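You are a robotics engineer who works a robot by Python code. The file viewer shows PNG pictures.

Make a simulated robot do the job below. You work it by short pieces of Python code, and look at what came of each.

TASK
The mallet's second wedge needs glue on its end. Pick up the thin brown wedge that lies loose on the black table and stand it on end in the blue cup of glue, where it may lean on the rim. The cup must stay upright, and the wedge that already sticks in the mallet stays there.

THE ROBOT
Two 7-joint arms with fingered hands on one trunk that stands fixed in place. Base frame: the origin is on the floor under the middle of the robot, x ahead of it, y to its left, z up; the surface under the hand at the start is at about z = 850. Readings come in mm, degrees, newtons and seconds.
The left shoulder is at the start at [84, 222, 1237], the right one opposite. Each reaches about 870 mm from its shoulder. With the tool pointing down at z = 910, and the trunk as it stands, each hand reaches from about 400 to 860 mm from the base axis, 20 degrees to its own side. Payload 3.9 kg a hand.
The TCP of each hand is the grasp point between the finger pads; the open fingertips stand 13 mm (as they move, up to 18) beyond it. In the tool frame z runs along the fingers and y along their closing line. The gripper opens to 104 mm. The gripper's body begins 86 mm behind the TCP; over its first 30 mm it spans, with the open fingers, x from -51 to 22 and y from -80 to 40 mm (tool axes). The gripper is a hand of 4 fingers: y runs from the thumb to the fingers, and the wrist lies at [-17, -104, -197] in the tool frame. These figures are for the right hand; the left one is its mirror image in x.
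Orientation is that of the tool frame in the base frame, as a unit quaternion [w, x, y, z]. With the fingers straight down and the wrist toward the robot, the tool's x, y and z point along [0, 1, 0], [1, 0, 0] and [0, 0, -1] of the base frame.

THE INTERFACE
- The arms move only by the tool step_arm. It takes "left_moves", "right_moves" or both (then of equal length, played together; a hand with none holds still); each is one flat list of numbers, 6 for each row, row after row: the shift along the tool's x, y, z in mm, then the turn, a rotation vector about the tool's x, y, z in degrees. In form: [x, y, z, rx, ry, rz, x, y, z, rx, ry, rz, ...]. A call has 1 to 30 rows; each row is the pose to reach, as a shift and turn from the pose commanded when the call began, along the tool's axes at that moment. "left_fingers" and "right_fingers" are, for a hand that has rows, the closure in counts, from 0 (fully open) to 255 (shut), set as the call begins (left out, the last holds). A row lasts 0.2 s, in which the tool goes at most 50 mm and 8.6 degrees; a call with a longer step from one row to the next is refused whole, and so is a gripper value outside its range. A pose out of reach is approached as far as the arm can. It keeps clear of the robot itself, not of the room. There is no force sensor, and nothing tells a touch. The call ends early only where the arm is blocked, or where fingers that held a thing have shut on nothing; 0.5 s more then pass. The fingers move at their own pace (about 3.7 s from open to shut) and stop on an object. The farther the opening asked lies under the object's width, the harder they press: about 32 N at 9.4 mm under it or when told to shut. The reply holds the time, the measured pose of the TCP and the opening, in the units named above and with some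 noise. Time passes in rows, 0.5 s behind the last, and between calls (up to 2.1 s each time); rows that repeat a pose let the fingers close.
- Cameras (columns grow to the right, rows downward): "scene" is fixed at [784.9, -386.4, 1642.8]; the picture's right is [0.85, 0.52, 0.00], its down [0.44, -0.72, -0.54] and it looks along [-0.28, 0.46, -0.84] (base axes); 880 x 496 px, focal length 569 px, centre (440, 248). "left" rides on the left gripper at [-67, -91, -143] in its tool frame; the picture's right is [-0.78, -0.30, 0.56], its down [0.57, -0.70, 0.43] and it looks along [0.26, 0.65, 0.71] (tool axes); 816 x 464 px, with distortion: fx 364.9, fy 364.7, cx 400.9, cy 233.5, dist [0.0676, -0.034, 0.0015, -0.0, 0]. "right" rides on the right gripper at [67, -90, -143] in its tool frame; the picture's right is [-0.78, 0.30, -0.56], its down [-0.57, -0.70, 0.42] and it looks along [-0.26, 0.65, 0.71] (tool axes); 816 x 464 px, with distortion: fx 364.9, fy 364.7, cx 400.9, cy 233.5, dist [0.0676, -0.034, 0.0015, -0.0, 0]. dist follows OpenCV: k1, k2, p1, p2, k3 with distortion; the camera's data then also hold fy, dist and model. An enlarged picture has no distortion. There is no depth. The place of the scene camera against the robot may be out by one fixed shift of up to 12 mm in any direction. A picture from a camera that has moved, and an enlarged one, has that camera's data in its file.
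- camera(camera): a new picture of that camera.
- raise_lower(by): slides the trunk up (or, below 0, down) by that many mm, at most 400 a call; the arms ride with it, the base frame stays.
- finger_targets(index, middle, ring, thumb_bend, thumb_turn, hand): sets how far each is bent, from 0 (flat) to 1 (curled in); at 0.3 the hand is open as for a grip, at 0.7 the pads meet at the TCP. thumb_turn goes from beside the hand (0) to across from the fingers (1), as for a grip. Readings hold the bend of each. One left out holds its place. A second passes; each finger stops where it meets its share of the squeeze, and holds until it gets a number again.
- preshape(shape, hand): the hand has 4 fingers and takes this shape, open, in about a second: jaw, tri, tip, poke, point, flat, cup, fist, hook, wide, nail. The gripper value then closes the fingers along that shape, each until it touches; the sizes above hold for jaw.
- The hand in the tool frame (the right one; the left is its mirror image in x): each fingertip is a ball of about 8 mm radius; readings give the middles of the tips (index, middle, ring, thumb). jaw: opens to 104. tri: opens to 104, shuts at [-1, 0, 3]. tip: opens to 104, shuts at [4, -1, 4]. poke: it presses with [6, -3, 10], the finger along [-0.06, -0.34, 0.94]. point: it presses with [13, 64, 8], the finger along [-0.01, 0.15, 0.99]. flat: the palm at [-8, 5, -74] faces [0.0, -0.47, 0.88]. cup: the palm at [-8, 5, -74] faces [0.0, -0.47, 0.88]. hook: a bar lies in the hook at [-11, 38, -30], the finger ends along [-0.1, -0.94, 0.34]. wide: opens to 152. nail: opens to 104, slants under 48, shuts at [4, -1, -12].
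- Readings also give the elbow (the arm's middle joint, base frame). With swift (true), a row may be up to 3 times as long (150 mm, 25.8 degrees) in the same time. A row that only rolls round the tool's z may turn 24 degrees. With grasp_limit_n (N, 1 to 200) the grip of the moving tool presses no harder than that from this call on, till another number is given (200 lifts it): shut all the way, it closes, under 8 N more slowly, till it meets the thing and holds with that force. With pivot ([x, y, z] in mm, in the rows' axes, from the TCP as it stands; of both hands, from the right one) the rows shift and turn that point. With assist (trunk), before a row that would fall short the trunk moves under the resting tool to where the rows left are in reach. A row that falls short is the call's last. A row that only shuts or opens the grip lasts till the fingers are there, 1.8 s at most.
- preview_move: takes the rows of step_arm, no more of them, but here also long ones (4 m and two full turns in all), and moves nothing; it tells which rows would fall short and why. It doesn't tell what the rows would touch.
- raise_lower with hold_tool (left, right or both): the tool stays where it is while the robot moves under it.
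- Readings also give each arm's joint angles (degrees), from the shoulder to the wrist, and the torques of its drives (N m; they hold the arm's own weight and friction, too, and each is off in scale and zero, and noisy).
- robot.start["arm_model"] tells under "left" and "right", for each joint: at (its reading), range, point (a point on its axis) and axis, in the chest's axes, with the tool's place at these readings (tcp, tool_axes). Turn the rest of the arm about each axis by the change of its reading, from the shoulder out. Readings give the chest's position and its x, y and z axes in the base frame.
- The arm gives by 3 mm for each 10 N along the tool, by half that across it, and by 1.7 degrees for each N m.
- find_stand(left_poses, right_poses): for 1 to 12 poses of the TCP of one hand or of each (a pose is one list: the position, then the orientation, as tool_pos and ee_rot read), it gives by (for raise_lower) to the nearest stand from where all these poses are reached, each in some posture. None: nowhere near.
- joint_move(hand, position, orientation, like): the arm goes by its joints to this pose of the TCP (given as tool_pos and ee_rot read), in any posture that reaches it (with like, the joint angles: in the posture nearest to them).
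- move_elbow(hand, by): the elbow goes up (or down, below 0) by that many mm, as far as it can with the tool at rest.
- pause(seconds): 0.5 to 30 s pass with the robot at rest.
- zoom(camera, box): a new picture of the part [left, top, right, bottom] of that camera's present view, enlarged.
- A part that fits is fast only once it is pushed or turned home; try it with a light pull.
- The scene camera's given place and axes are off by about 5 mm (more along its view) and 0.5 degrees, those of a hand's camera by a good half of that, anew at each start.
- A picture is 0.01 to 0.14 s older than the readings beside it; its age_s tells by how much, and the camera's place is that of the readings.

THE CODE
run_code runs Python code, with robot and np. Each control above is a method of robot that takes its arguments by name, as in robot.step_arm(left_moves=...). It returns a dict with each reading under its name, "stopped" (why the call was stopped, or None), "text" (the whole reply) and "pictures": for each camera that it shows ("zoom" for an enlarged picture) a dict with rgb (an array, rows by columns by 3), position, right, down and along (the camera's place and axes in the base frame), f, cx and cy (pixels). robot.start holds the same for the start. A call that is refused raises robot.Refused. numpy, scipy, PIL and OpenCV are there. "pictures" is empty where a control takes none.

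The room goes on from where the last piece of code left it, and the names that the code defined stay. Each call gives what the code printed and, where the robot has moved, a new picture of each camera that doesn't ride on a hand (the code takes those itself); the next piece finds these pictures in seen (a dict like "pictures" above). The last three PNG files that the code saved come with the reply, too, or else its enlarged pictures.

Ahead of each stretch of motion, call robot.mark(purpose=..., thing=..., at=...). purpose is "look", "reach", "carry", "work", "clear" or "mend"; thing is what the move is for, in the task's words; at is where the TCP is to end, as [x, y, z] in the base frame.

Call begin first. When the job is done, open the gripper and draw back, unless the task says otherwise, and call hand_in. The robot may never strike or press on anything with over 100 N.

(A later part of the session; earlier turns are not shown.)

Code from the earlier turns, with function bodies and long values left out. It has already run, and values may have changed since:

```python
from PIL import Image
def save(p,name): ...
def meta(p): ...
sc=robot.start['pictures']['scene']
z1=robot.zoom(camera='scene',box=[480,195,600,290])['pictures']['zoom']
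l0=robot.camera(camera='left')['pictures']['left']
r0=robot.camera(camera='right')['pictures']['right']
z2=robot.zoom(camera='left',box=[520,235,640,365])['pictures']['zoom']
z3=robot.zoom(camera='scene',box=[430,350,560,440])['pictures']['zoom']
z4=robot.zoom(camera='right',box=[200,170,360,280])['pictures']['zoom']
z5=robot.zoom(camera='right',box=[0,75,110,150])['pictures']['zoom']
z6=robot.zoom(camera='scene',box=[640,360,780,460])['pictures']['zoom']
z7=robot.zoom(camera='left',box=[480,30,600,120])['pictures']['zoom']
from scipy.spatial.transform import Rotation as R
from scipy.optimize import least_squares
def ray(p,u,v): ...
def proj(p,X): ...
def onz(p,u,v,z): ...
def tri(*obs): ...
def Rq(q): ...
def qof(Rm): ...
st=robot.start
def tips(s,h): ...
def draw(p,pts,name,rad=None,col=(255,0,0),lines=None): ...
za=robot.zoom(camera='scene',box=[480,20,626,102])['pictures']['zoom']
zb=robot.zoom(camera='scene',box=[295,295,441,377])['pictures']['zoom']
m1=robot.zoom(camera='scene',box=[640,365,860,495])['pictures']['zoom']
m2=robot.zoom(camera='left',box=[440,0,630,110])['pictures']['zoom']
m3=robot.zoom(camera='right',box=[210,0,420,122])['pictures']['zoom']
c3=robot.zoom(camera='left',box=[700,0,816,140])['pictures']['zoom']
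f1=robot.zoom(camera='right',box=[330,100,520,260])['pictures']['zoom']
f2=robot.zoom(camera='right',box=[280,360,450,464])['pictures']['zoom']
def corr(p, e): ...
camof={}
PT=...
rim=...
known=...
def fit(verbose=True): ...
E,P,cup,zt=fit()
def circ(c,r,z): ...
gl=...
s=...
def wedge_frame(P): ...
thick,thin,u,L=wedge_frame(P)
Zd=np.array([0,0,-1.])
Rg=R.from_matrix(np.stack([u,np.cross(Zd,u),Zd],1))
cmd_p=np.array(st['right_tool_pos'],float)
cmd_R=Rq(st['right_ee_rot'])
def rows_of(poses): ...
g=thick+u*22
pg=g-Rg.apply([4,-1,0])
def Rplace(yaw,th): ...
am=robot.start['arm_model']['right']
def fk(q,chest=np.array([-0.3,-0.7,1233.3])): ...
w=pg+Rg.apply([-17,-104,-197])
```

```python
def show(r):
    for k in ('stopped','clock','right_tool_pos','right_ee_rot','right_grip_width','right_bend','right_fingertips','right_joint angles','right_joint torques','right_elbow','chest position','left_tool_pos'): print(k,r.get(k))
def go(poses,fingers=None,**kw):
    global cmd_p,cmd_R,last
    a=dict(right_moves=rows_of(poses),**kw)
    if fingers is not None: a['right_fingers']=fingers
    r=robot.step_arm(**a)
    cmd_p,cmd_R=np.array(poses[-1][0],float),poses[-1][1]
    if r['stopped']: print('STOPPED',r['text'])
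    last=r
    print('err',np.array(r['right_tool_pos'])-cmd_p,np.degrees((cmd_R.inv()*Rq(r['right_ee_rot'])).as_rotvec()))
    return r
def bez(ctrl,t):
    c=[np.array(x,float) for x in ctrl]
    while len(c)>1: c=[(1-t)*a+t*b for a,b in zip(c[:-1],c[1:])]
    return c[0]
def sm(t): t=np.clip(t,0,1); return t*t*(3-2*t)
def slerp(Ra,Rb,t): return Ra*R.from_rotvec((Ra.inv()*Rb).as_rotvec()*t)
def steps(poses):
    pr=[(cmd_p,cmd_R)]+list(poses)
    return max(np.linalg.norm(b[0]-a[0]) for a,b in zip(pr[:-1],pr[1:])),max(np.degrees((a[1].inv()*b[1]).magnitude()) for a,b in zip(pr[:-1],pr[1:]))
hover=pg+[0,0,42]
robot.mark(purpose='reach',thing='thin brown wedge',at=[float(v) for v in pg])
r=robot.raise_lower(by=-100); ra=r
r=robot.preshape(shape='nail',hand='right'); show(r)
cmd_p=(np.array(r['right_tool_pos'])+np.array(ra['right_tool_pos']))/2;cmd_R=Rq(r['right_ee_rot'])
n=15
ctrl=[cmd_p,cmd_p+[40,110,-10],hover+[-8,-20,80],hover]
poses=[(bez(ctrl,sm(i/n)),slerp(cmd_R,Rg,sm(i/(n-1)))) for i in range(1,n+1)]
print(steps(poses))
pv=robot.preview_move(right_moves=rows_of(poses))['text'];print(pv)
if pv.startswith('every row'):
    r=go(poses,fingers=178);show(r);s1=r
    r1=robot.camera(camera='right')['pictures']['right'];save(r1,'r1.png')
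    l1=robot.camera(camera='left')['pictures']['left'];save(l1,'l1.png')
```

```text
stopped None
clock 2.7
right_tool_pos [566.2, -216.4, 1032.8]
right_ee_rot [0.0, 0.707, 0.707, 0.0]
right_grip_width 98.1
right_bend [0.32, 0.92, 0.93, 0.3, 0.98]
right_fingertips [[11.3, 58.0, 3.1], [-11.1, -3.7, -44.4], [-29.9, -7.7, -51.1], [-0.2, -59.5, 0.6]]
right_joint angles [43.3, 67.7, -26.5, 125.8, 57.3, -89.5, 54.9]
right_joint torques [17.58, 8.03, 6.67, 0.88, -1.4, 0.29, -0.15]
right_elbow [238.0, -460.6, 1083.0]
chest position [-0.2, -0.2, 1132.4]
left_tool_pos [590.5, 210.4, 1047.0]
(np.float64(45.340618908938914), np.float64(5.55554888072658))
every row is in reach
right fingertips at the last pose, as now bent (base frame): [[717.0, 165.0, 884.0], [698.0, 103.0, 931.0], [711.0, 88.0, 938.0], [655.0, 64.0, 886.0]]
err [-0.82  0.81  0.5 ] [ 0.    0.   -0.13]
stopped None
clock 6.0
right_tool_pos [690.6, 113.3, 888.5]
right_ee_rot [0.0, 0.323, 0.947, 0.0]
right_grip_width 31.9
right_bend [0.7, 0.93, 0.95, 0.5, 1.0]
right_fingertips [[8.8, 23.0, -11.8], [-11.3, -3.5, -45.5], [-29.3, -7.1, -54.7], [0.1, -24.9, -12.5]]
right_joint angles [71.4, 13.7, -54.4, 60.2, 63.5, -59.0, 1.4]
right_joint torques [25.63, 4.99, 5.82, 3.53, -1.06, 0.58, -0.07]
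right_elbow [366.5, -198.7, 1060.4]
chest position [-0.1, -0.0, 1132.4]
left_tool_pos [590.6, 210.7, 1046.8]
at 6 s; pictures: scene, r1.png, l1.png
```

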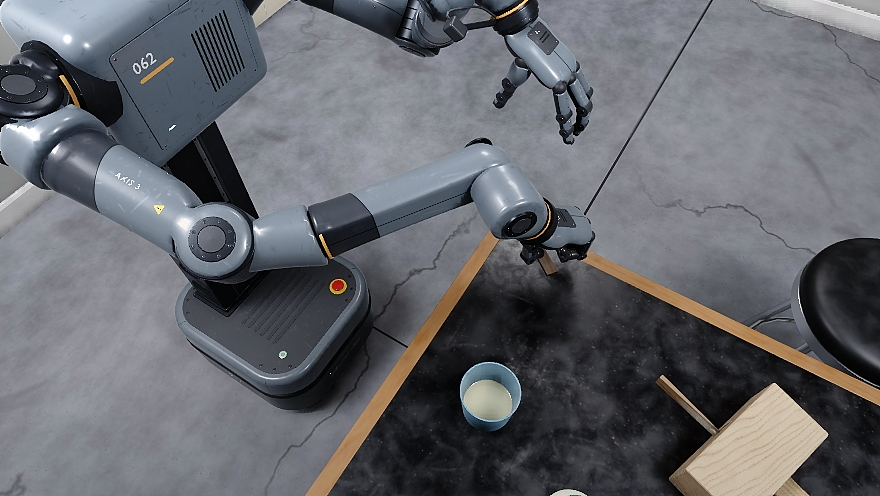

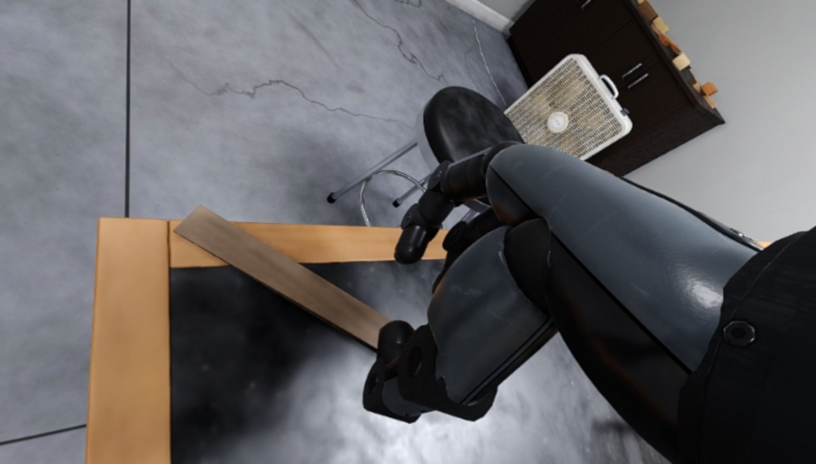

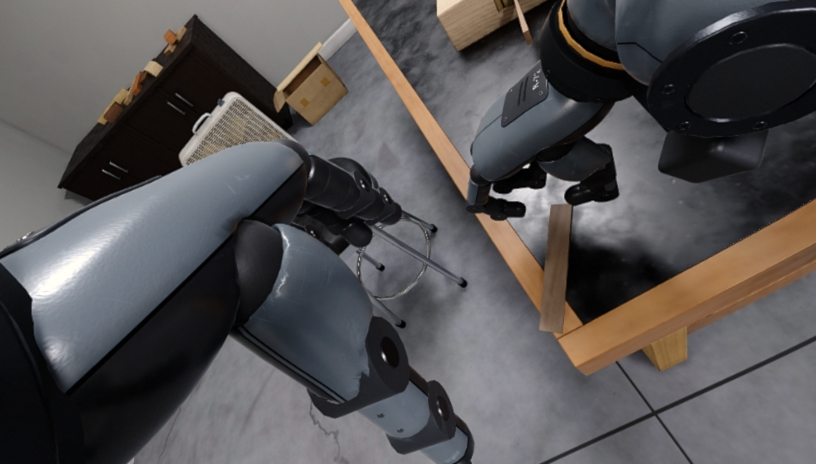

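```python
y1=robot.zoom(camera='right',box=[140,190,450,370])['pictures']['zoom']; draw(y1,tips(s1,'right')[[0,3]],'y1.png',8)
y2=robot.zoom(camera='left',box=[460,180,640,350])['pictures']['zoom']; draw(y2,[],'y2.png',8)
y3=robot.zoom(camera='left',box=[460,140,630,240])['pictures']['zoom']; draw(y3,tips(s1,'right')[[0,3]],'y3.png',8)
print(proj(y1,tips(s1,'right')[[0,3]]),proj(y3,tips(s1,'right')[[0,3]]))
```

```text
[[697.27 163.35]
 [657.93 407.89]] [[299.13 318.18]
 [565.02 257.67]]
at 6 s; pictures: y1.png, y2.png, y3.png
```

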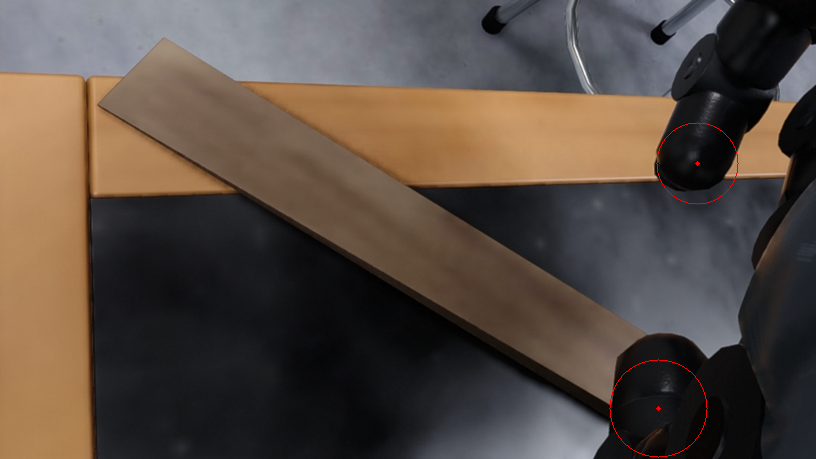

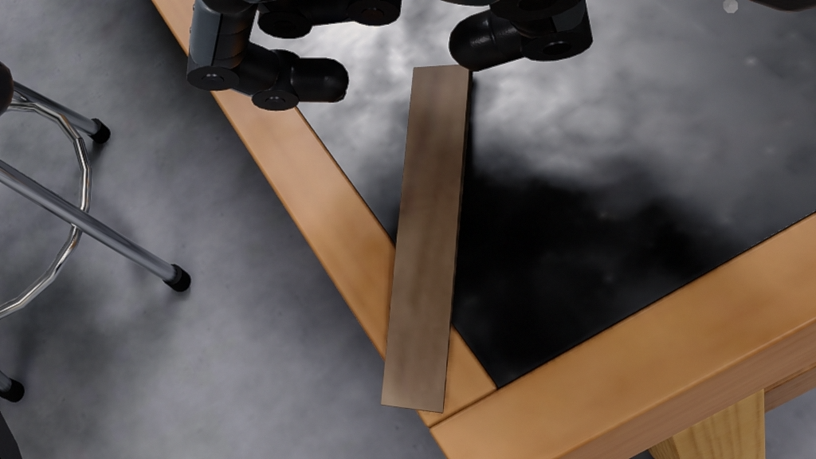

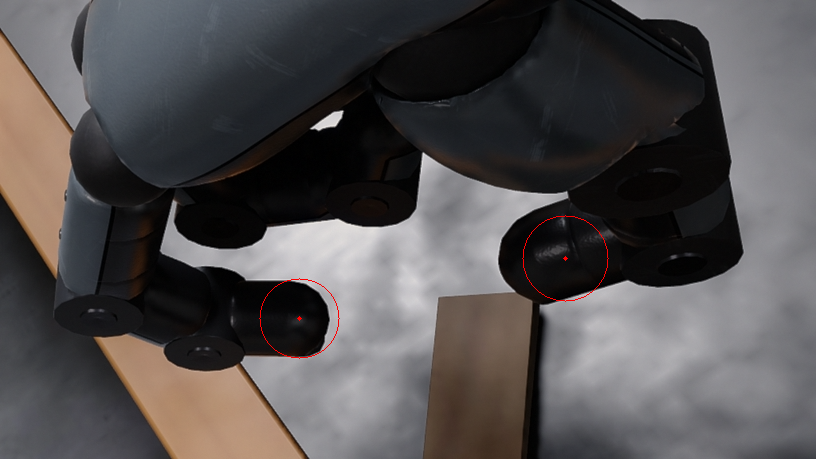

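```python
for p in (l1,y2,y3): camof[id(p)]=1
for p in (r1,y1): camof[id(p)]=2
PT['wA']+=[(y2,414,67),(y3,439,297)]
PT['wC']+=[(y1,164,37),(y2,381,404)]
PT['wD']+=[(y1,98,104),(y2,443,412)]
PT['tI']+=[(y1,90,198),(y2,497,388)]
E,P,cup,zt=fit()
thick,thin,u,L=wedge_frame(P);print(thick,thin,u,L)
def C(p): return corr(p,E[camof[id(p)]])
def intool(s,X): return Rq(s['right_ee_rot']).inv().apply(np.array(X)-s['right_tool_pos'])
for nme,a,b in (('index',(694,155),(292,319)),('thumb',(662,381),(545,259))):
    X,e=tri((C(y1),*a),(C(y3),*b));print(nme,X,e,intool(s1,X), np.linalg.norm(X-y1['position'])/y1['f'])
for k in ('wA','wB','wC','wD'): print(k,intool(s1,P[k]))
y4=robot.zoom(camera='right',box=[340,200,480,290])['pictures']['zoom']
y5=robot.zoom(camera='right',box=[320,310,480,430])['pictures']['zoom']
def bright(p,name,g=0.5): Image.fromarray((255*(np.asarray(p['rgb'])/255.)**g).astype(np.uint8)).save(name)
bright(y4,'y4.png');bright(y5,'y5.png');bright(y3,'y3b.png')
```

```text
cost 22.919394330779568 156
[[ 5.08  0.51 -0.83  0.36 -0.02 -0.24]
 [ 1.18  1.37  0.85  0.32  0.19 -0.2 ]
 [ 1.19  1.   -5.11  0.27 -0.19  0.54]]
cup [ 717.78 -140.73  923.69   39.74] [1.66 0.99 2.19 0.23] table 855.484063097228 2.3457167266971437
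wA [707.97 108.14 861.65] [1.44 0.99 2.22]
wB [696.28  93.31 861.36] [1.42 0.98 2.31]
wBb [696.49  93.64 855.14] [1.42 0.99 2.33]
wC [611.84 182.21 857.55] [1.08 1.1  2.31]
wD [600.46 167.49 857.38] [1.05 1.03 2.36]
tI [599.09 149.98 855.69] [1.05 0.93 2.36]
mw1 [903.97  11.81 897.33] [2.32 1.2  2.24]
mw2 [902.21   6.38 896.71] [2.32 1.19 2.24]
mw3 [902.26   6.55 878.28] [2.33 1.2  2.31]
mt1 [965.86 -99.72 919.31] [2.78 1.37 2.31]
mb1 [966.47 -99.21 856.72] [2.82 1.4  2.44]
mt2 [1029.17   66.8   919.03] [2.97 1.68 2.42]
mt3 [1103.64   34.32  920.6 ] [3.35 1.78 2.43]
mb2 [1030.08   66.82  857.11] [3.44 1.66 2.52]
sl1 [1004.5    -0.4   897.97] [3.1  1.39 2.45]
sl2 [989.48 -31.9  899.91] [3.02 1.35 2.43]
[702.13 100.73 861.51] [606.15 174.85 857.47] [-0.79  0.61  0.  ] 121.26602479372683
index [694.25 136.18 905.1 ] [0.24 0.24] [ 11.09  20.34 -16.6 ] 0.18844913977100275
thumb [673.17  95.44 906.74] [0.13 0.13] [  2.88 -24.79 -18.24] 0.16497775138355944
wA [-16.9    6.53  26.85]
wB [-16.71 -12.35  27.14]
wC [104.45   6.42  30.95]
wD [104.47 -12.19  31.12]
at 6 s; pictures: y4.png, y5.png, y3b.png
```

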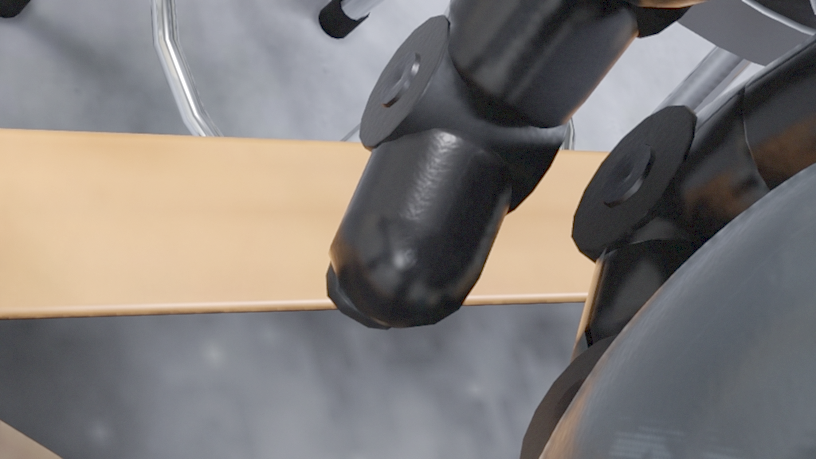

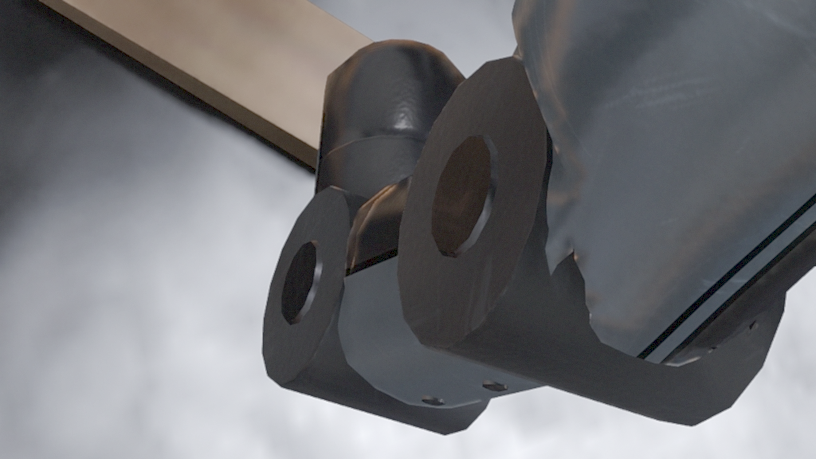

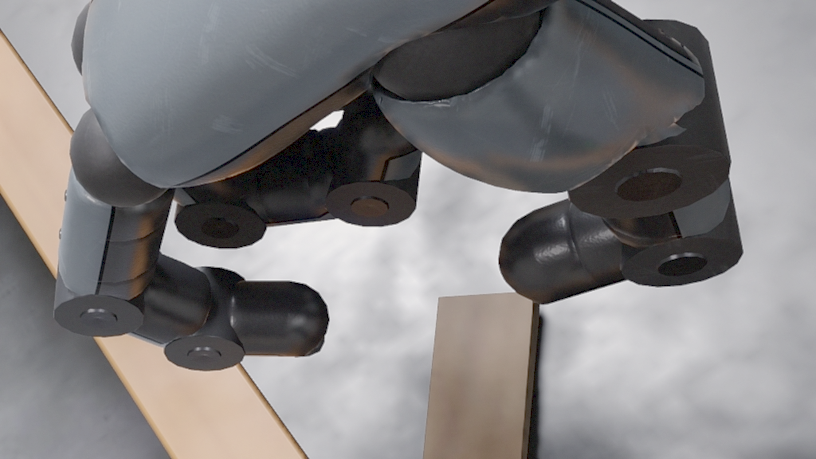

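```python
viewof={}
for p in (sc,z1,z3,z6,za,zb,m1): viewof[id(p)]=None
for p in (l0,z2,z7,m2,c3): viewof[id(p)]=0
for p in (r0,z4,z5,m3,f1,f2): viewof[id(p)]=1
for p in (l1,y2,y3): viewof[id(p)]=2
for p in (r1,y1): viewof[id(p)]=3
known+= [(y1,tips(s1,'right')[0],694,155,1.5),(y3,tips(s1,'right')[0],292,319,1.5),(y1,tips(s1,'right')[3],662,381,3),(y3,tips(s1,'right')[3],545,259,3)]
def fit2(nv):
    names=list(PT)
    x0=np.concatenate([np.zeros(18+6*nv),[720,-142,920,40,850]]+[tri(*PT[n])[0] for n in names]);o=18+6*nv
    def res(x):
        E=x[:18].reshape(3,6);V=x[18:o].reshape(nv,6);cup=x[o:o+4];zt=x[o+4];X=x[o+5:].reshape(-1,3);r=[]
        r+=list(E[0]/[7,7,9,.4,.4,.4]);r+=list(E[1]/[2,2,3,.25,.25,.25]);r+=list(E[2]/[2,2,3,.25,.25,.25])
        r+=list((V/[.8,.8,.8,.08,.08,.08]).ravel())
        cache={}
        def C(p):
            if id(p) not in cache:
                v=viewof[id(p)];cache[id(p)]=corr(p,E[camof[id(p)]]+(0 if v is None else V[v]))
            return cache[id(p)]
        for n,Xi in zip(names,X):
            for p,u,v in PT[n]:
                s=2.5 if n[:2] in('mt','mb') else 1.0
                r+=list((proj(C(p),Xi)[0]-[u,v])/s)
            if n in('wBb','tI'): r.append((Xi[2]-zt)/0.4)
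            if n[:2]=='mb': r.append((Xi[2]-zt-1)/1)
        for k,(p,pts) in rim.items():
            for u,v in pts: r.append((np.linalg.norm(onz(C(p),u,v,cup[2])[:2]-cup[:2])-cup[3])/0.6)
        for p,Xk,u,v,s in known:
            d=(Xk-p['position'])@p['along'];r+=list((proj(C(p),Xk)[0]-[u,v])*d/p['f']/s)
        return np.array(r)
    s=least_squares(res,x0);sd=np.sqrt(np.diag(np.linalg.inv(s.jac.T@s.jac)))
    E=s.x[:18].reshape(3,6);V=s.x[18:o].reshape(nv,6);P={n:X for n,X in zip(names,s.x[o+5:].reshape(-1,3))}
    print('cost',s.cost);print(E);print(V);print('cup',s.x[o:o+4],sd[o:o+4],'table',s.x[o+4],sd[o+4])
    return E,V,P,s.x[o:o+4],s.x[o+4]
E,V,P,cup,zt=fit2(4)
def C(p):
    v=viewof.get(id(p));return corr(p,E[camof[id(p)]]+(0 if v is None else V[v]))
thick,thin,u,L=wedge_frame(P);print(thick,thin,u,L)
for nme,a,b in (('index',(694,155),(292,319)),('thumb',(662,381),(545,259))):
    X,e=tri((C(y1),*a),(C(y3),*b));print(nme,X,e,intool(s1,X))
for k in ('wA','wB','wC','wD'): print(k,P[k],intool(s1,P[k]))
```

```text
cost 16.407622422429757
[[ 5.88  0.5  -3.1   0.18 -0.03 -0.18]
 [ 0.92 -1.07  0.71 -0.04  0.18  0.01]
 [ 0.99  0.99 -3.47  0.1  -0.12  0.34]]
[[-0.05 -0.62 -0.1   0.02  0.   -0.03]
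 [ 0.45 -0.55 -0.22  0.04 -0.    0.05]
 [ 0.2   0.45  0.15 -0.02  0.02  0.03]
 [-0.29  0.7  -0.02 -0.03 -0.01 -0.01]]
cup [ 719.64 -142.17  920.9    39.88] [1.52 0.95 2.03 0.21] table 850.6731979077172 2.321266759503842
[704.11 100.7  857.07] [607.44 175.75 852.06] [-0.79  0.61  0.  ] 122.38734092361798
index [696.34 136.4  901.46] [0.04 0.04] [  9.57  21.8  -12.96]
thumb [675.07  95.16 903.11] [0.11 0.11] [  1.21 -23.85 -14.61]
wA [710.03 108.24 857.04] [-18.47   7.87  31.46]
wB [698.2   93.15 857.11] [-18.32 -11.31  31.39]
wC [613.22 183.23 852.13] [103.98   8.07  36.37]
wD [601.66 168.27 852.  ] [103.99 -10.83  36.5 ]
at 6 s; pictures: none, as the robot has not moved
```

```python
Rg=R.from_matrix(np.stack([u,np.cross(Zd,u),Zd],1))*R.from_euler('z',8,degrees=True)
g=thick+u*22;g[2]=848
pg=g-Rg.apply([5,-1,0]);print(pg)
robot.mark(purpose='reach',thing='thin brown wedge',at=[float(v) for v in pg])
n=7
fz=[.12,.35,.6,.78,.9,.96,1]
poses=[(np.r_[cmd_p[:2]+(pg-cmd_p)[:2]*sm((i+1)/4),cmd_p[2]+(pg-cmd_p)[2]*fz[i]],slerp(cmd_R,Rg,sm((i+1)/4))) for i in range(n)]
print(steps(poses))
r=go(poses);show(r);s2=r
x1=robot.zoom(camera='right',box=[270,200,500,400])['pictures']['zoom'];bright(x1,'x1.png',.6)
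x2=robot.zoom(camera='left',box=[480,170,640,260])['pictures']['zoom'];bright(x2,'x2.png',.6)
x3=robot.zoom(camera='scene',box=[480,220,626,302])['pictures']['zoom'];bright(x3,'x3.png',.6)
```

```text
[690.94 111.3  848.  ]
(np.float64(10.009805327981125), np.float64(2.7614757723471155))
err [-0.94 -0.1  -0.1 ] [ 0.26  0.02 -0.39]
stopped None
clock 7.6
right_tool_pos [690.0, 111.2, 847.9]
right_ee_rot [-0.001, 0.386, 0.922, -0.002]
right_grip_width 31.9
right_bend [0.7, 0.93, 0.95, 0.5, 1.0]
right_fingertips [[8.8, 23.0, -11.8], [-11.3, -3.5, -45.5], [-29.3, -7.1, -54.7], [0.1, -24.9, -12.5]]
right_joint angles [68.3, 13.2, -58.8, 60.6, 56.4, -54.9, 12.9]
right_joint torques [25.76, 3.75, 5.74, 3.4, -1.17, 0.55, -0.11]
right_elbow [360.7, -202.0, 1044.5]
chest position [-0.2, -0.1, 1132.3]
left_tool_pos [590.5, 210.6, 1046.8]
at 8 s; pictures: scene, x1.png, x2.png, x3.png
```

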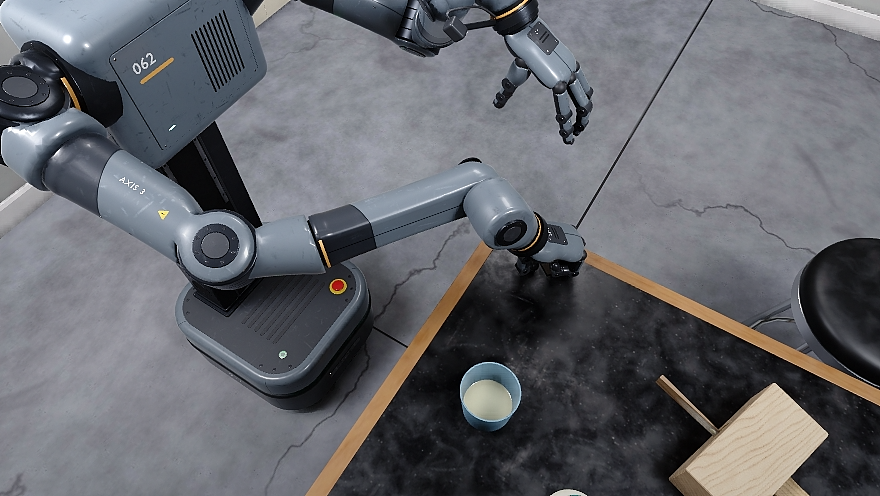

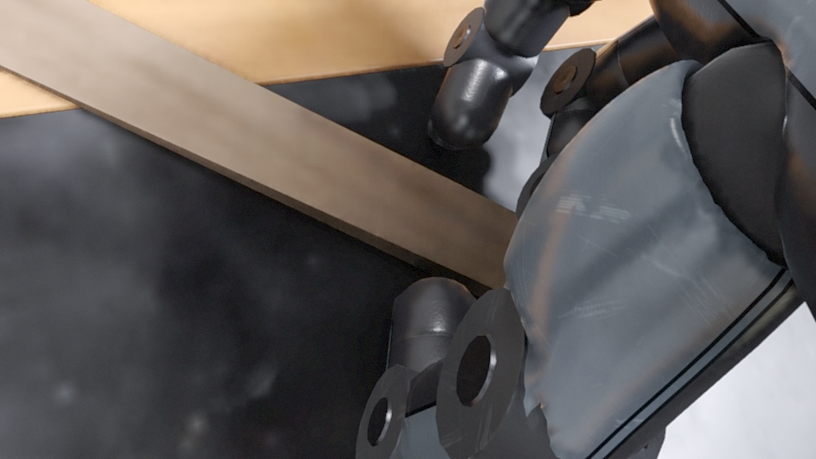

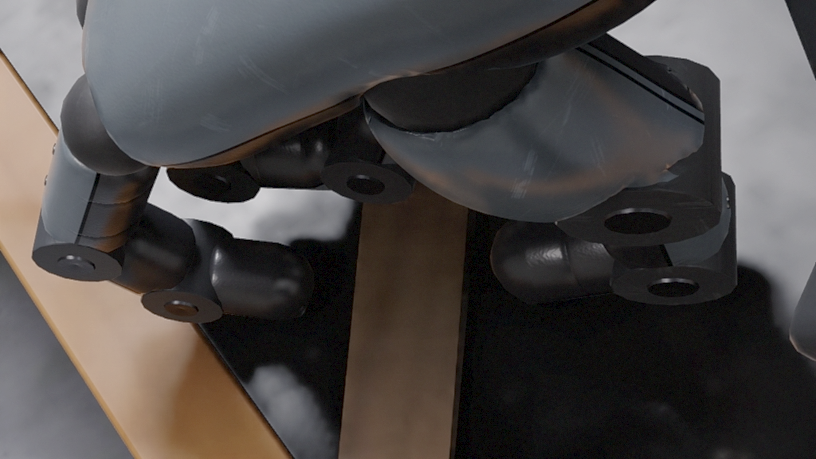

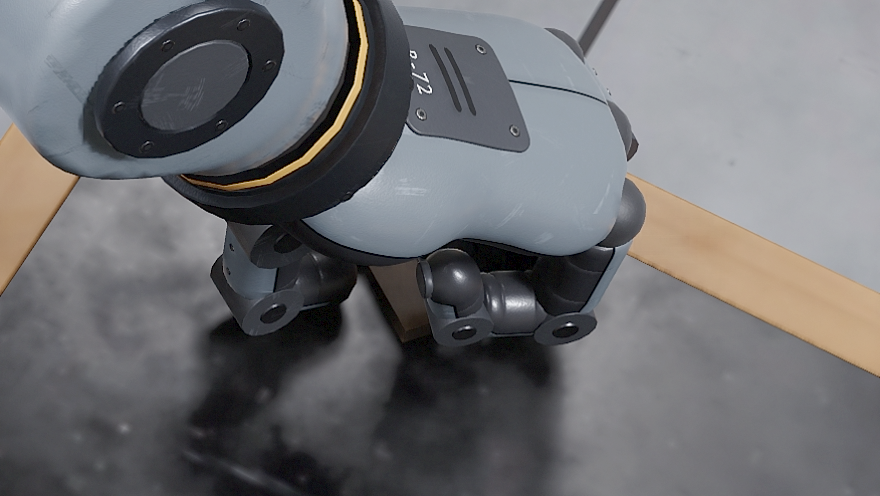

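```python
pg=pg+[0,0,-2.5]
robot.mark(purpose='reach',thing='thin brown wedge',at=[float(v) for v in pg])
r=go([(pg,Rg)]);show(r);s3=r
def jac(s):
    q=s['right_joint angles'];p0=fk(q)[1];J=[]
    for i in range(7):
        q2=list(q);q2[i]+=0.1;J.append((fk(q2)[1]-p0)/np.radians(0.1)/1000)
    return np.array(J)
print(jac(s3))
print(np.linalg.lstsq(jac(s3),np.array(s3['right_joint torques'])-s2['right_joint torques'],rcond=None)[0])
x1b=robot.zoom(camera='right',box=[270,200,500,400])['pictures']['zoom'];bright(x1b,'x1.png',.6)
x2b=robot.zoom(camera='left',box=[480,170,640,260])['pictures']['zoom'];bright(x2b,'x2.png',.6)
```

```text
err [ 1.26 -1.4   1.4 ] [ 0.15  0.06 -0.39]
stopped None
clock 8.1
right_tool_pos [692.2, 109.9, 846.9]
right_ee_rot [-0.001, 0.386, 0.922, -0.001]
right_grip_width 32.3
right_bend [0.7, 0.93, 0.95, 0.5, 1.0]
right_fingertips [[8.8, 23.0, -11.8], [-11.3, -3.5, -45.5], [-29.3, -7.1, -54.7], [0.1, -24.9, -12.5]]
right_joint angles [68.2, 13.1, -58.8, 60.2, 56.4, -54.5, 12.6]
right_joint torques [23.09, 2.99, 5.05, 2.89, -0.87, 0.2, -0.25]
right_elbow [360.9, -200.3, 1040.7]
chest position [-0.4, -0.1, 1132.3]
left_tool_pos [590.3, 210.5, 1047.0]
[[ 0.2   0.18  0.59]
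 [ 0.37 -0.65  0.04]
 [ 0.14  0.05  0.33]
 [-0.23  0.37  0.2 ]
 [-0.15  0.11 -0.06]
 [ 0.1   0.17  0.1 ]
 [-0.01  0.03  0.01]]
[-0.16  0.7  -4.07]
at 8 s; pictures: scene, x1.png, x2.png
```

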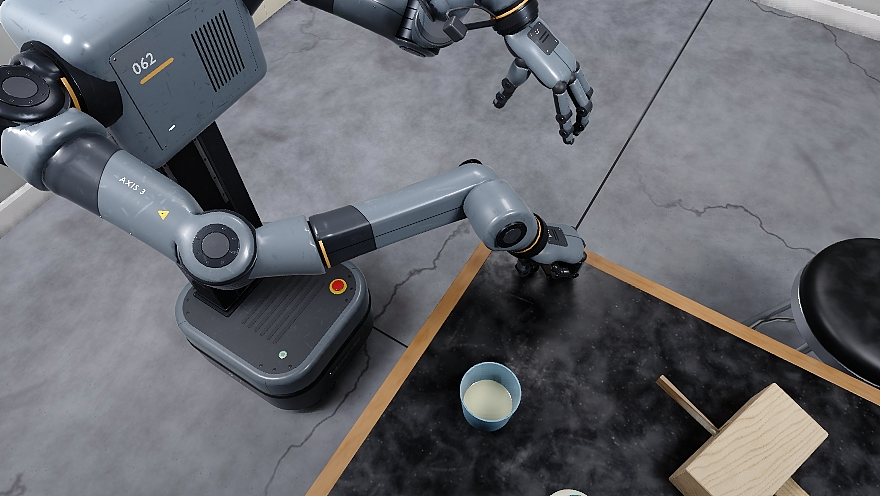

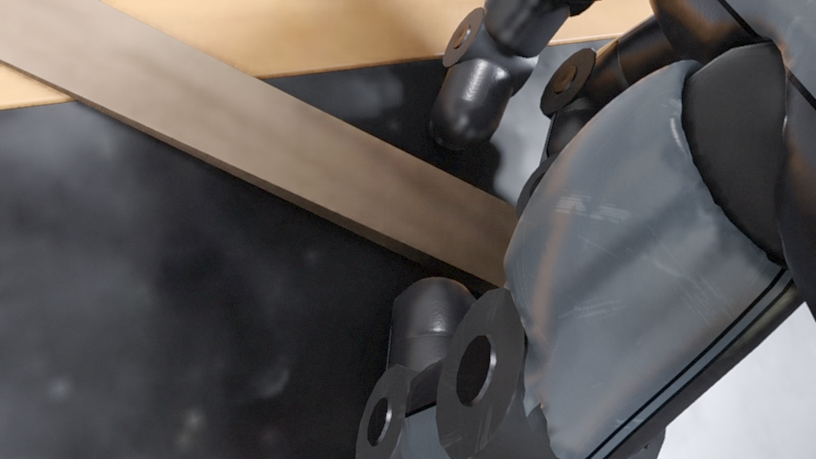

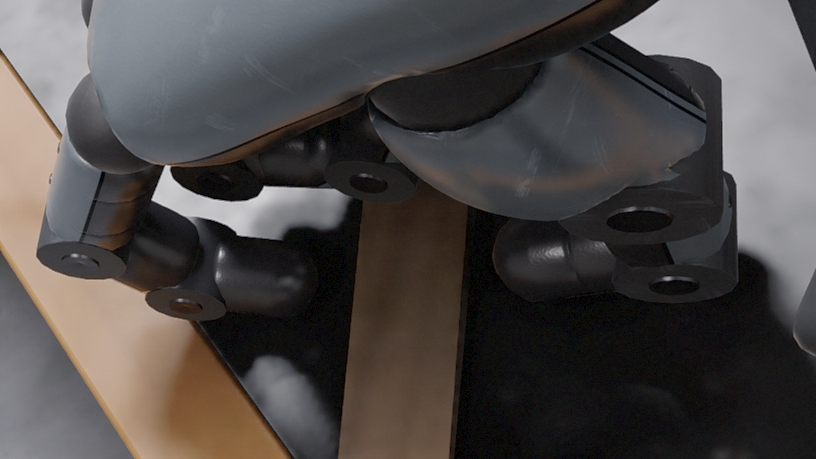

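```python
r=go([(pg,Rg)]*2,fingers=255,grasp_limit_n=5);show(r);s4=r
print(r['text'][-300:])
x1c=robot.zoom(camera='right',box=[270,200,500,400])['pictures']['zoom'];bright(x1c,'x1.png',.6)
x2c=robot.zoom(camera='left',box=[480,170,640,260])['pictures']['zoom'];bright(x2c,'x2.png',.6)
```

```text
err [ 0.46 -1.4   0.5 ] [ 0.26  0.02 -0.39]
stopped None
clock 10.0
right_tool_pos [691.4, 109.9, 846.0]
right_ee_rot [-0.001, 0.386, 0.922, -0.002]
right_grip_width 14.6
right_bend [0.74, 0.97, 0.99, 0.5, 1.0]
right_fingertips [[7.8, 11.9, -12.3], [-10.9, -2.8, -52.2], [-29.6, -7.9, -60.0], [-0.7, -17.8, -13.8]]
right_joint angles [68.0, 13.2, -58.8, 60.6, 56.3, -54.6, 12.8]
right_joint torques [23.85, 3.54, 5.21, 3.18, -0.95, 0.33, -0.16]
right_elbow [360.8, -203.1, 1042.1]
chest position [-0.5, -0.1, 1132.3]
left_tool_pos [590.2, 210.5, 1047.0]
 [23.85, 3.54, 5.21, 3.18, -0.95, 0.33, -0.16]
right_elbow: [360.8, -203.1, 1042.1]
right joints allow a turn about the tool's z of: [70.0, -30.0]
trunk travel left (down, up): [-585.0, 355.0]
chest position: [-0.5, -0.1, 1132.3]
chest axes: [[1.0, 0.0, 0.0001], [0.0, 1.0, 0.0], [-0.0001, 0.0, 1.0]]
at 10 s; pictures: scene, x1.png, x2.png
```

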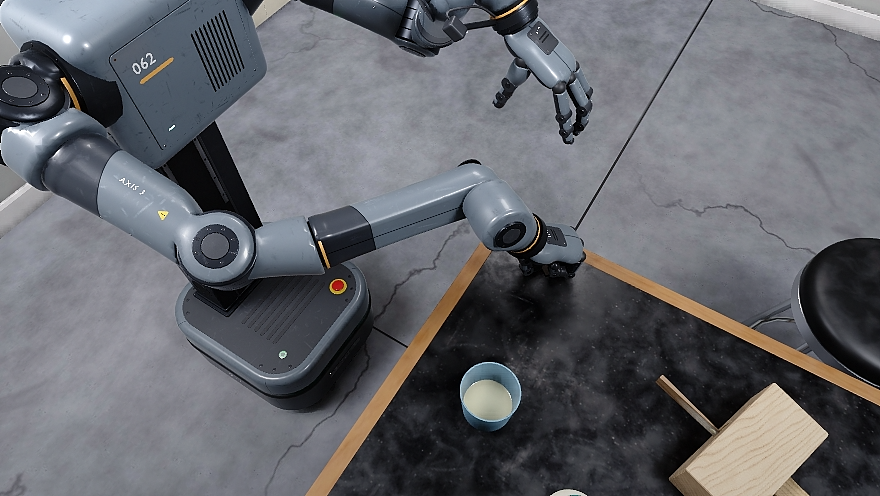

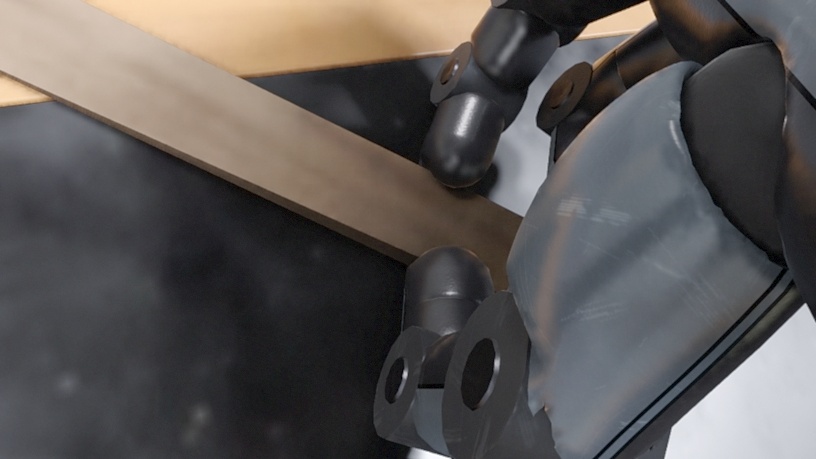

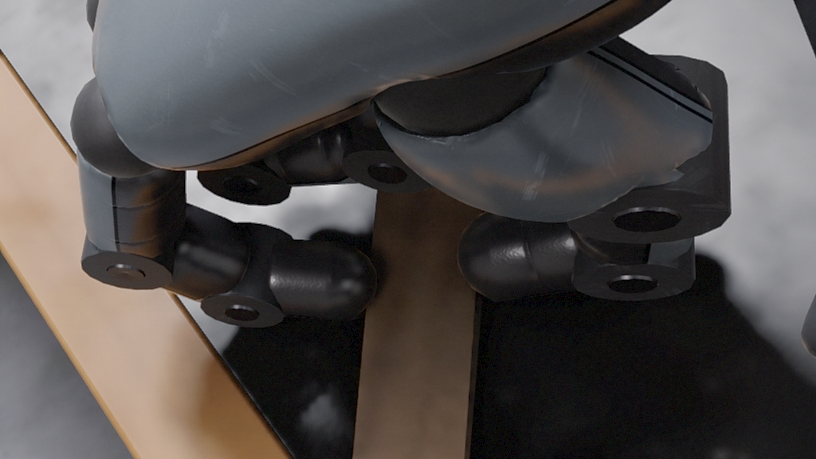

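```python
robot.mark(purpose='carry',thing='thin brown wedge',at=[float(v) for v in pg+[0,0,44]])
r=go([(pg+[0,0,h],Rg) for h in (4,12,20,28,36,44)]);show(r);s5=r
w1=robot.zoom(camera='right',box=[130,90,500,370])['pictures']['zoom'];bright(w1,'w1.png',.7)
w2=robot.zoom(camera='left',box=[480,160,680,360])['pictures']['zoom'];bright(w2,'w2.png',.7)
```

```text
err [ 1.06 -1.7   0.  ] [ 0.26  0.02 -0.39]
stopped None
clock 11.6
right_tool_pos [692.0, 109.6, 889.5]
right_ee_rot [-0.001, 0.386, 0.922, -0.002]
right_grip_width 13.9
right_bend [0.74, 1.0, 1.0, 0.5, 1.0]
right_fingertips [[7.8, 11.9, -12.3], [-10.6, -2.1, -56.0], [-30.2, -5.0, -62.9], [-0.3, -16.5, -13.5]]
right_joint angles [70.7, 14.9, -56.4, 63.6, 57.5, -59.2, 13.6]
right_joint torques [26.08, 4.16, 6.13, 2.98, -1.0, 0.46, -0.16]
right_elbow [366.2, -207.8, 1060.0]
chest position [-0.2, -0.1, 1132.3]
left_tool_pos [590.5, 210.6, 1046.9]
at 12 s; pictures: scene, w1.png, w2.png
```

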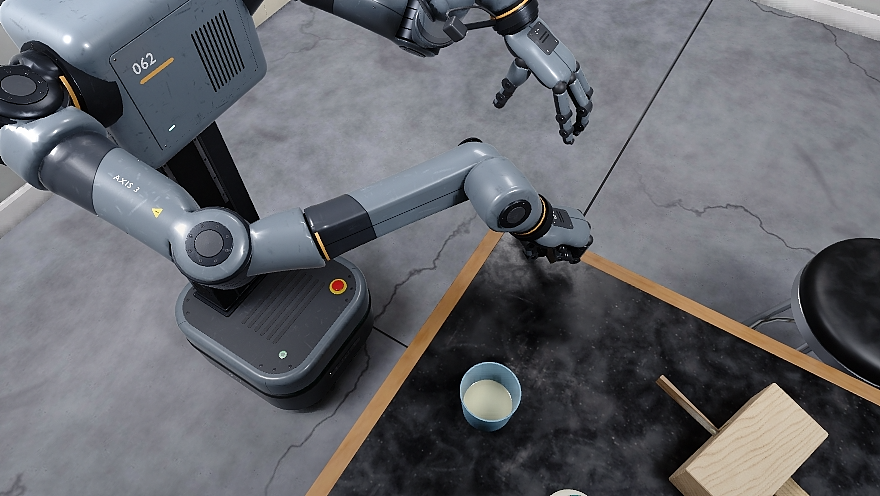

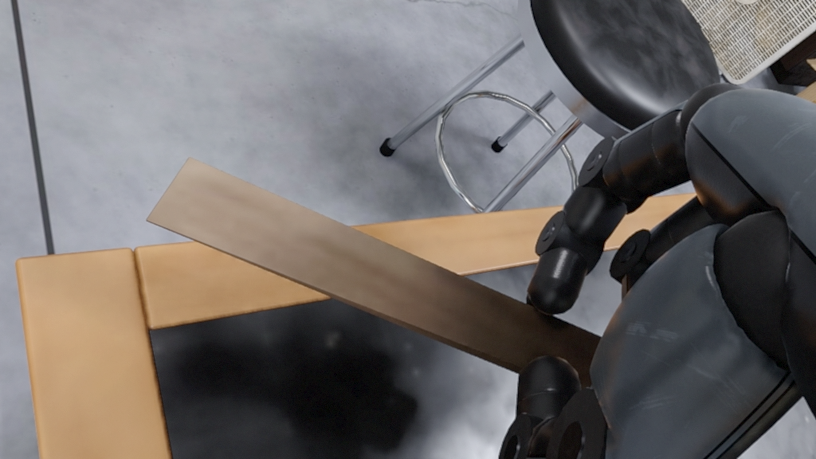

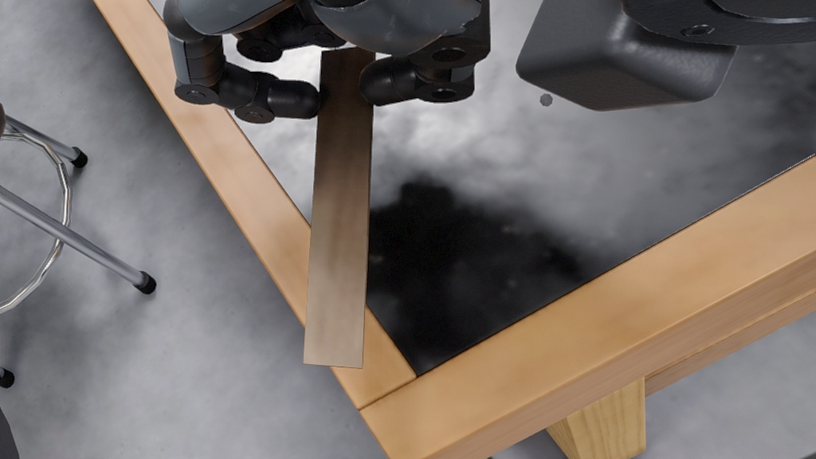

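```python
camof[id(w1)]=2;camof[id(w2)]=1;viewof[id(w2)]=2
Xc,e1=tri((C(w1),189,158),(C(w2),303,363));Xd,e2=tri((C(w1),146,219),(C(w2),363,368))
print(Xc,e1,Xd,e2,np.linalg.norm(Xc-Xd))
o,d=ray(C(w2),322,51)
ts=np.linspace(250,450,4001);ds=np.linalg.norm(o+ts[:,None]*d-Xc,axis=1)-L
for i in np.where(ds[:-1]*ds[1:]<0)[0]: print('A cand',o+ts[i]*d,intool(s5,o+ts[i]*d))
print(intool(s5,Xc),intool(s5,Xd))
print('on table', intool(s4,P['wA']),intool(s4,P['wC']),intool(s4,P['wD']))
print('table front edge',[onz(C(sc),*uv,850) for uv in ((504,210),(305,495))])
```

```text
[608.7  177.71 893.66] [0.68 0.68] [597.4  161.93 894.41] [0.3 0.3] 19.428181015732772
A cand [708.39 107.07 900.57] [-13.3    9.86 -11.12]
[106.98 -11.57  -4.08] [103.67 -30.7   -4.74]
on table [-14.26  12.06 -11.09] [107.1   -4.27  -6.08] [104.56 -22.99  -5.86]
table front edge [array([576.76, 175.54, 850.  ]), array([ 574.57, -366.42,  850.  ])]
at 12 s; pictures: none, as the robot has not moved
```

```python
tipT=np.array([105.3,-21.1,-4.0]);thickT=np.array([-14.9,0.3,-8.0])
def wframe(tipT,thickT):
    a=tipT-thickT;a/=np.linalg.norm(a);b=np.cross([0,0,1.],a);b/=np.linalg.norm(b);return R.from_matrix(np.stack([a,b,np.cross(a,b)],1))
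Rw=wframe(tipT,thickT)
Z=np.array([0,0,1.])
def Rput(h,phi):
    s,c=np.sin(np.radians(phi)),np.cos(np.radians(phi))
    a=-s*h-c*Z;nn=c*h-s*Z
    return R.from_matrix(np.stack([a,np.cross(nn,a),nn],1))*Rw.inv()
leftpts=np.vstack([tips(s5,'left'),l1['position']])
plans={}
for ang in (-38,-25,-10):
    h=np.array([np.cos(np.radians(ang)),np.sin(np.radians(ang)),0])
    Rp=Rput(h,16)
    pre=np.array([cup[0],cup[1],935])+h*10-Rp.apply(tipT)
    fin=np.array([cup[0],cup[1],855])+h*16-Rp.apply(tipT)
    n=17
    ctrl=[cmd_p,cmd_p+[5,-30,80],pre+[-15,85,45],pre]
    poses=[(bez(ctrl,sm(i/n)),slerp(cmd_R,Rp,sm((i-1)/(n-1.5)))) for i in range(1,n+1)]
    plans[ang]=(h,Rp,pre,fin,poses)
    print(ang,pre,fin,steps(poses),'cam',fin+Rp.apply([67,-90,-143]),'wrist',fin+Rp.apply([-17,-104,-197]))
    print(robot.preview_move(right_moves=rows_of(poses+[(fin,Rp)]))['text'])
    # joint estimate
    q=np.array(s5['right_joint angles'],float);ch=np.array(s5['chest position'])
    for p,Rr in poses[::3]+[(pre,Rp),(fin,Rp)]:
        q0=q.copy()
        def f(q):
            _,t,T=fk(q,ch);return np.r_[t-p,200*(R.from_matrix(T.T)*Rr.inv()).as_rotvec(),0.02*(q-q0)]
        q=least_squares(f,q).x
    print('q',q,'elbow',fk(q,ch)[0][3])
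for p,Rr in plans[-25][4]:
    t=p+Rr.apply(tipT)
    print(t,round(np.linalg.norm(t[:2]-cup[:2])),[round(np.linalg.norm(leftpts-(p+Rr.apply(k)),axis=1).min()) for k in ([67,-90,-143],[-17,-104,-197],[25,60,-60])],(p+Rr.apply([67,-90,-143])))
```

```text
-38 [ 757.91 -169.13 1035.96] [ 762.64 -172.83  955.96] (np.float64(34.82092069836137), np.float64(6.965723680807202)) cam [ 588.3  -134.16  922.06] wrist [ 549.67 -140.15 1015.01]
every row is in reach
right fingertips at the last pose, as now bent (base frame): [[761.0, -155.0, 954.0], [721.0, -146.0, 983.0], [716.0, -150.0, 1002.0], [742.0, -178.0, 957.0]]
q [ 54.61  48.63 -68.57  88.02 -18.76 -50.06  29.13] elbow [ 305.63 -384.16 1042.3 ]
-25 [ 763.   -159.83 1035.96] [ 768.44 -162.37  955.96] (np.float64(33.94599203210448), np.float64(7.029044827298171)) cam [ 589.87 -163.91  922.06] wrist [ 553.57 -178.44 1015.01]
every row is in reach
right fingertips at the last pose, as now bent (base frame): [[762.0, -145.0, 954.0], [722.0, -145.0, 983.0], [718.0, -151.0, 1002.0], [750.0, -172.0, 957.0]]
q [ 43.74  46.33 -53.36  87.36 -20.91 -30.98  16.44] elbow [ 279.35 -388.84 1002.72]
-10 [ 766.09 -148.01 1035.96] [ 772.   -149.05  955.96] (np.float64(32.7665334125944), np.float64(7.3355898576557745)) cam [ 599.92 -196.75  922.06] wrist [ 568.61 -220.18 1015.01]
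every row is in reach
right fingertips at the last pose, as now bent (base frame): [[762.0, -134.0, 954.0], [722.0, -145.0, 983.0], [720.0, -151.0, 1002.0], [756.0, -164.0, 957.0]]
q [ 38.51  44.17 -43.96  87.66   1.21 -14.05 -13.66] elbow [ 265.5  -387.4   983.14]
[602.59 171.18 895.9 ] 334 [124, 180, 117] [ 579.86   95.7  1034.9 ]
[603.04 167.99 901.2 ] 331 [126, 184, 113] [ 578.65   93.52 1040.46]
[604.08 161.61 907.65] 325 [128, 189, 106] [ 574.97   89.99 1047.5 ]
[606.39 151.07 915.22] 314 [133, 184, 99] [ 569.91   83.83 1055.53]
[610.63 135.53 923.7 ] 298 [142, 178, 95] [ 564.56   73.88 1063.74]
[617.29 114.63 932.62] 276 [156, 177, 98] [ 559.89   59.39 1071.14]
[626.52  88.64 941.35] 249 [163, 182, 111] [ 556.68   40.22 1076.67]
[638.14  58.45 949.09] 217 [177, 193, 131] [ 555.37   16.83 1079.29]
[651.62  25.5  955.05] 181 [198, 209, 155] [ 556.14   -9.71 1078.25]
[666.18  -8.45 958.55] 144 [224, 229, 181] [ 558.81  -37.97 1073.16]
[680.9  -41.48 959.21] 108 [253, 250, 207] [ 562.97  -66.25 1064.16]
[694.8  -71.85 957.03] 75 [282, 272, 230] [ 568.    -92.91 1051.96]
[707.04 -98.1  952.51] 46 [310, 293, 250] [ 573.22 -116.48 1037.88]
[ 716.94 -119.2   946.63] 23 [335, 311, 266] [ 577.96 -135.78 1023.72]
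[ 724.01 -134.5   940.75] 9 [353, 325, 278] [ 581.65 -150.03 1011.65]
[ 727.91 -143.62  936.44] 8 [365, 334, 285] [ 583.86 -158.66 1003.95]
[ 728.7  -146.39  935.  ] 10 [368, 337, 288] [ 584.43 -161.37 1002.06]
at 12 s; pictures: scene
```

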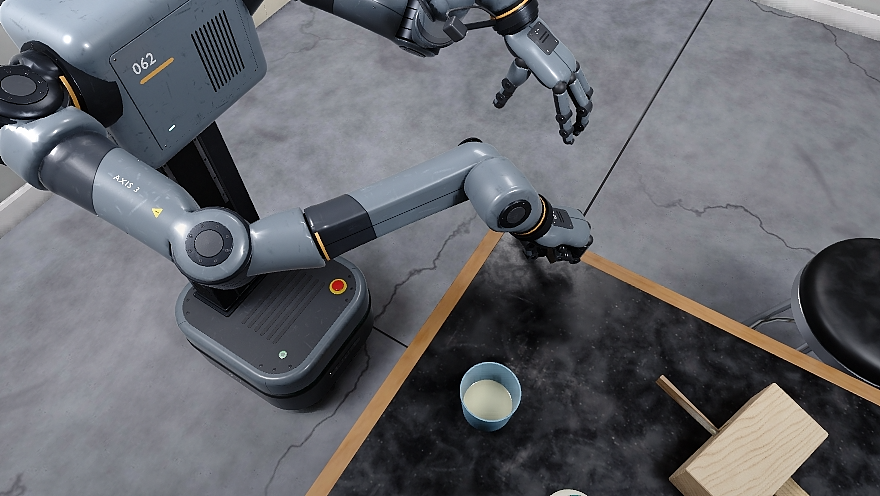

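```python
h,Rp,pre,fin,poses=plans[-38]
robot.mark(purpose='carry',thing='thin brown wedge',at=[float(v) for v in fin])
r=go(poses);show(r);s6=r
v1=robot.zoom(camera='right',box=[130,90,500,370])['pictures']['zoom']
v0=robot.camera(camera='right')['pictures']['right'];bright(v0,'v0.png',.7)
bright(v1,'v1.png',.7)
v3=robot.zoom(camera='scene',box=[430,350,600,450])['pictures']['zoom'];bright(v3,'v3.png',.7)
```

```text
err [ 1.49 -1.67 -1.66] [-0.03 -0.14 -0.17]
stopped None
clock 15.5
right_tool_pos [759.4, -170.8, 1034.3]
right_ee_rot [0.572, 0.328, 0.738, -0.143]
right_grip_width 13.9
right_bend [0.74, 1.0, 1.0, 0.5, 1.0]
right_fingertips [[7.8, 11.9, -12.3], [-10.6, -2.1, -56.0], [-30.2, -5.0, -62.9], [-0.3, -16.5, -13.5]]
right_joint angles [62.0, 53.7, -68.2, 95.6, -7.0, -54.2, 22.2]
right_joint torques [22.4, 7.94, 7.84, 1.66, -1.1, -0.02, -0.08]
right_elbow [312.0, -396.6, 1085.7]
chest position [-0.1, -0.0, 1132.0]
left_tool_pos [590.6, 210.6, 1046.8]
at 15 s; pictures: scene, v0.png, v1.png, v3.png
```

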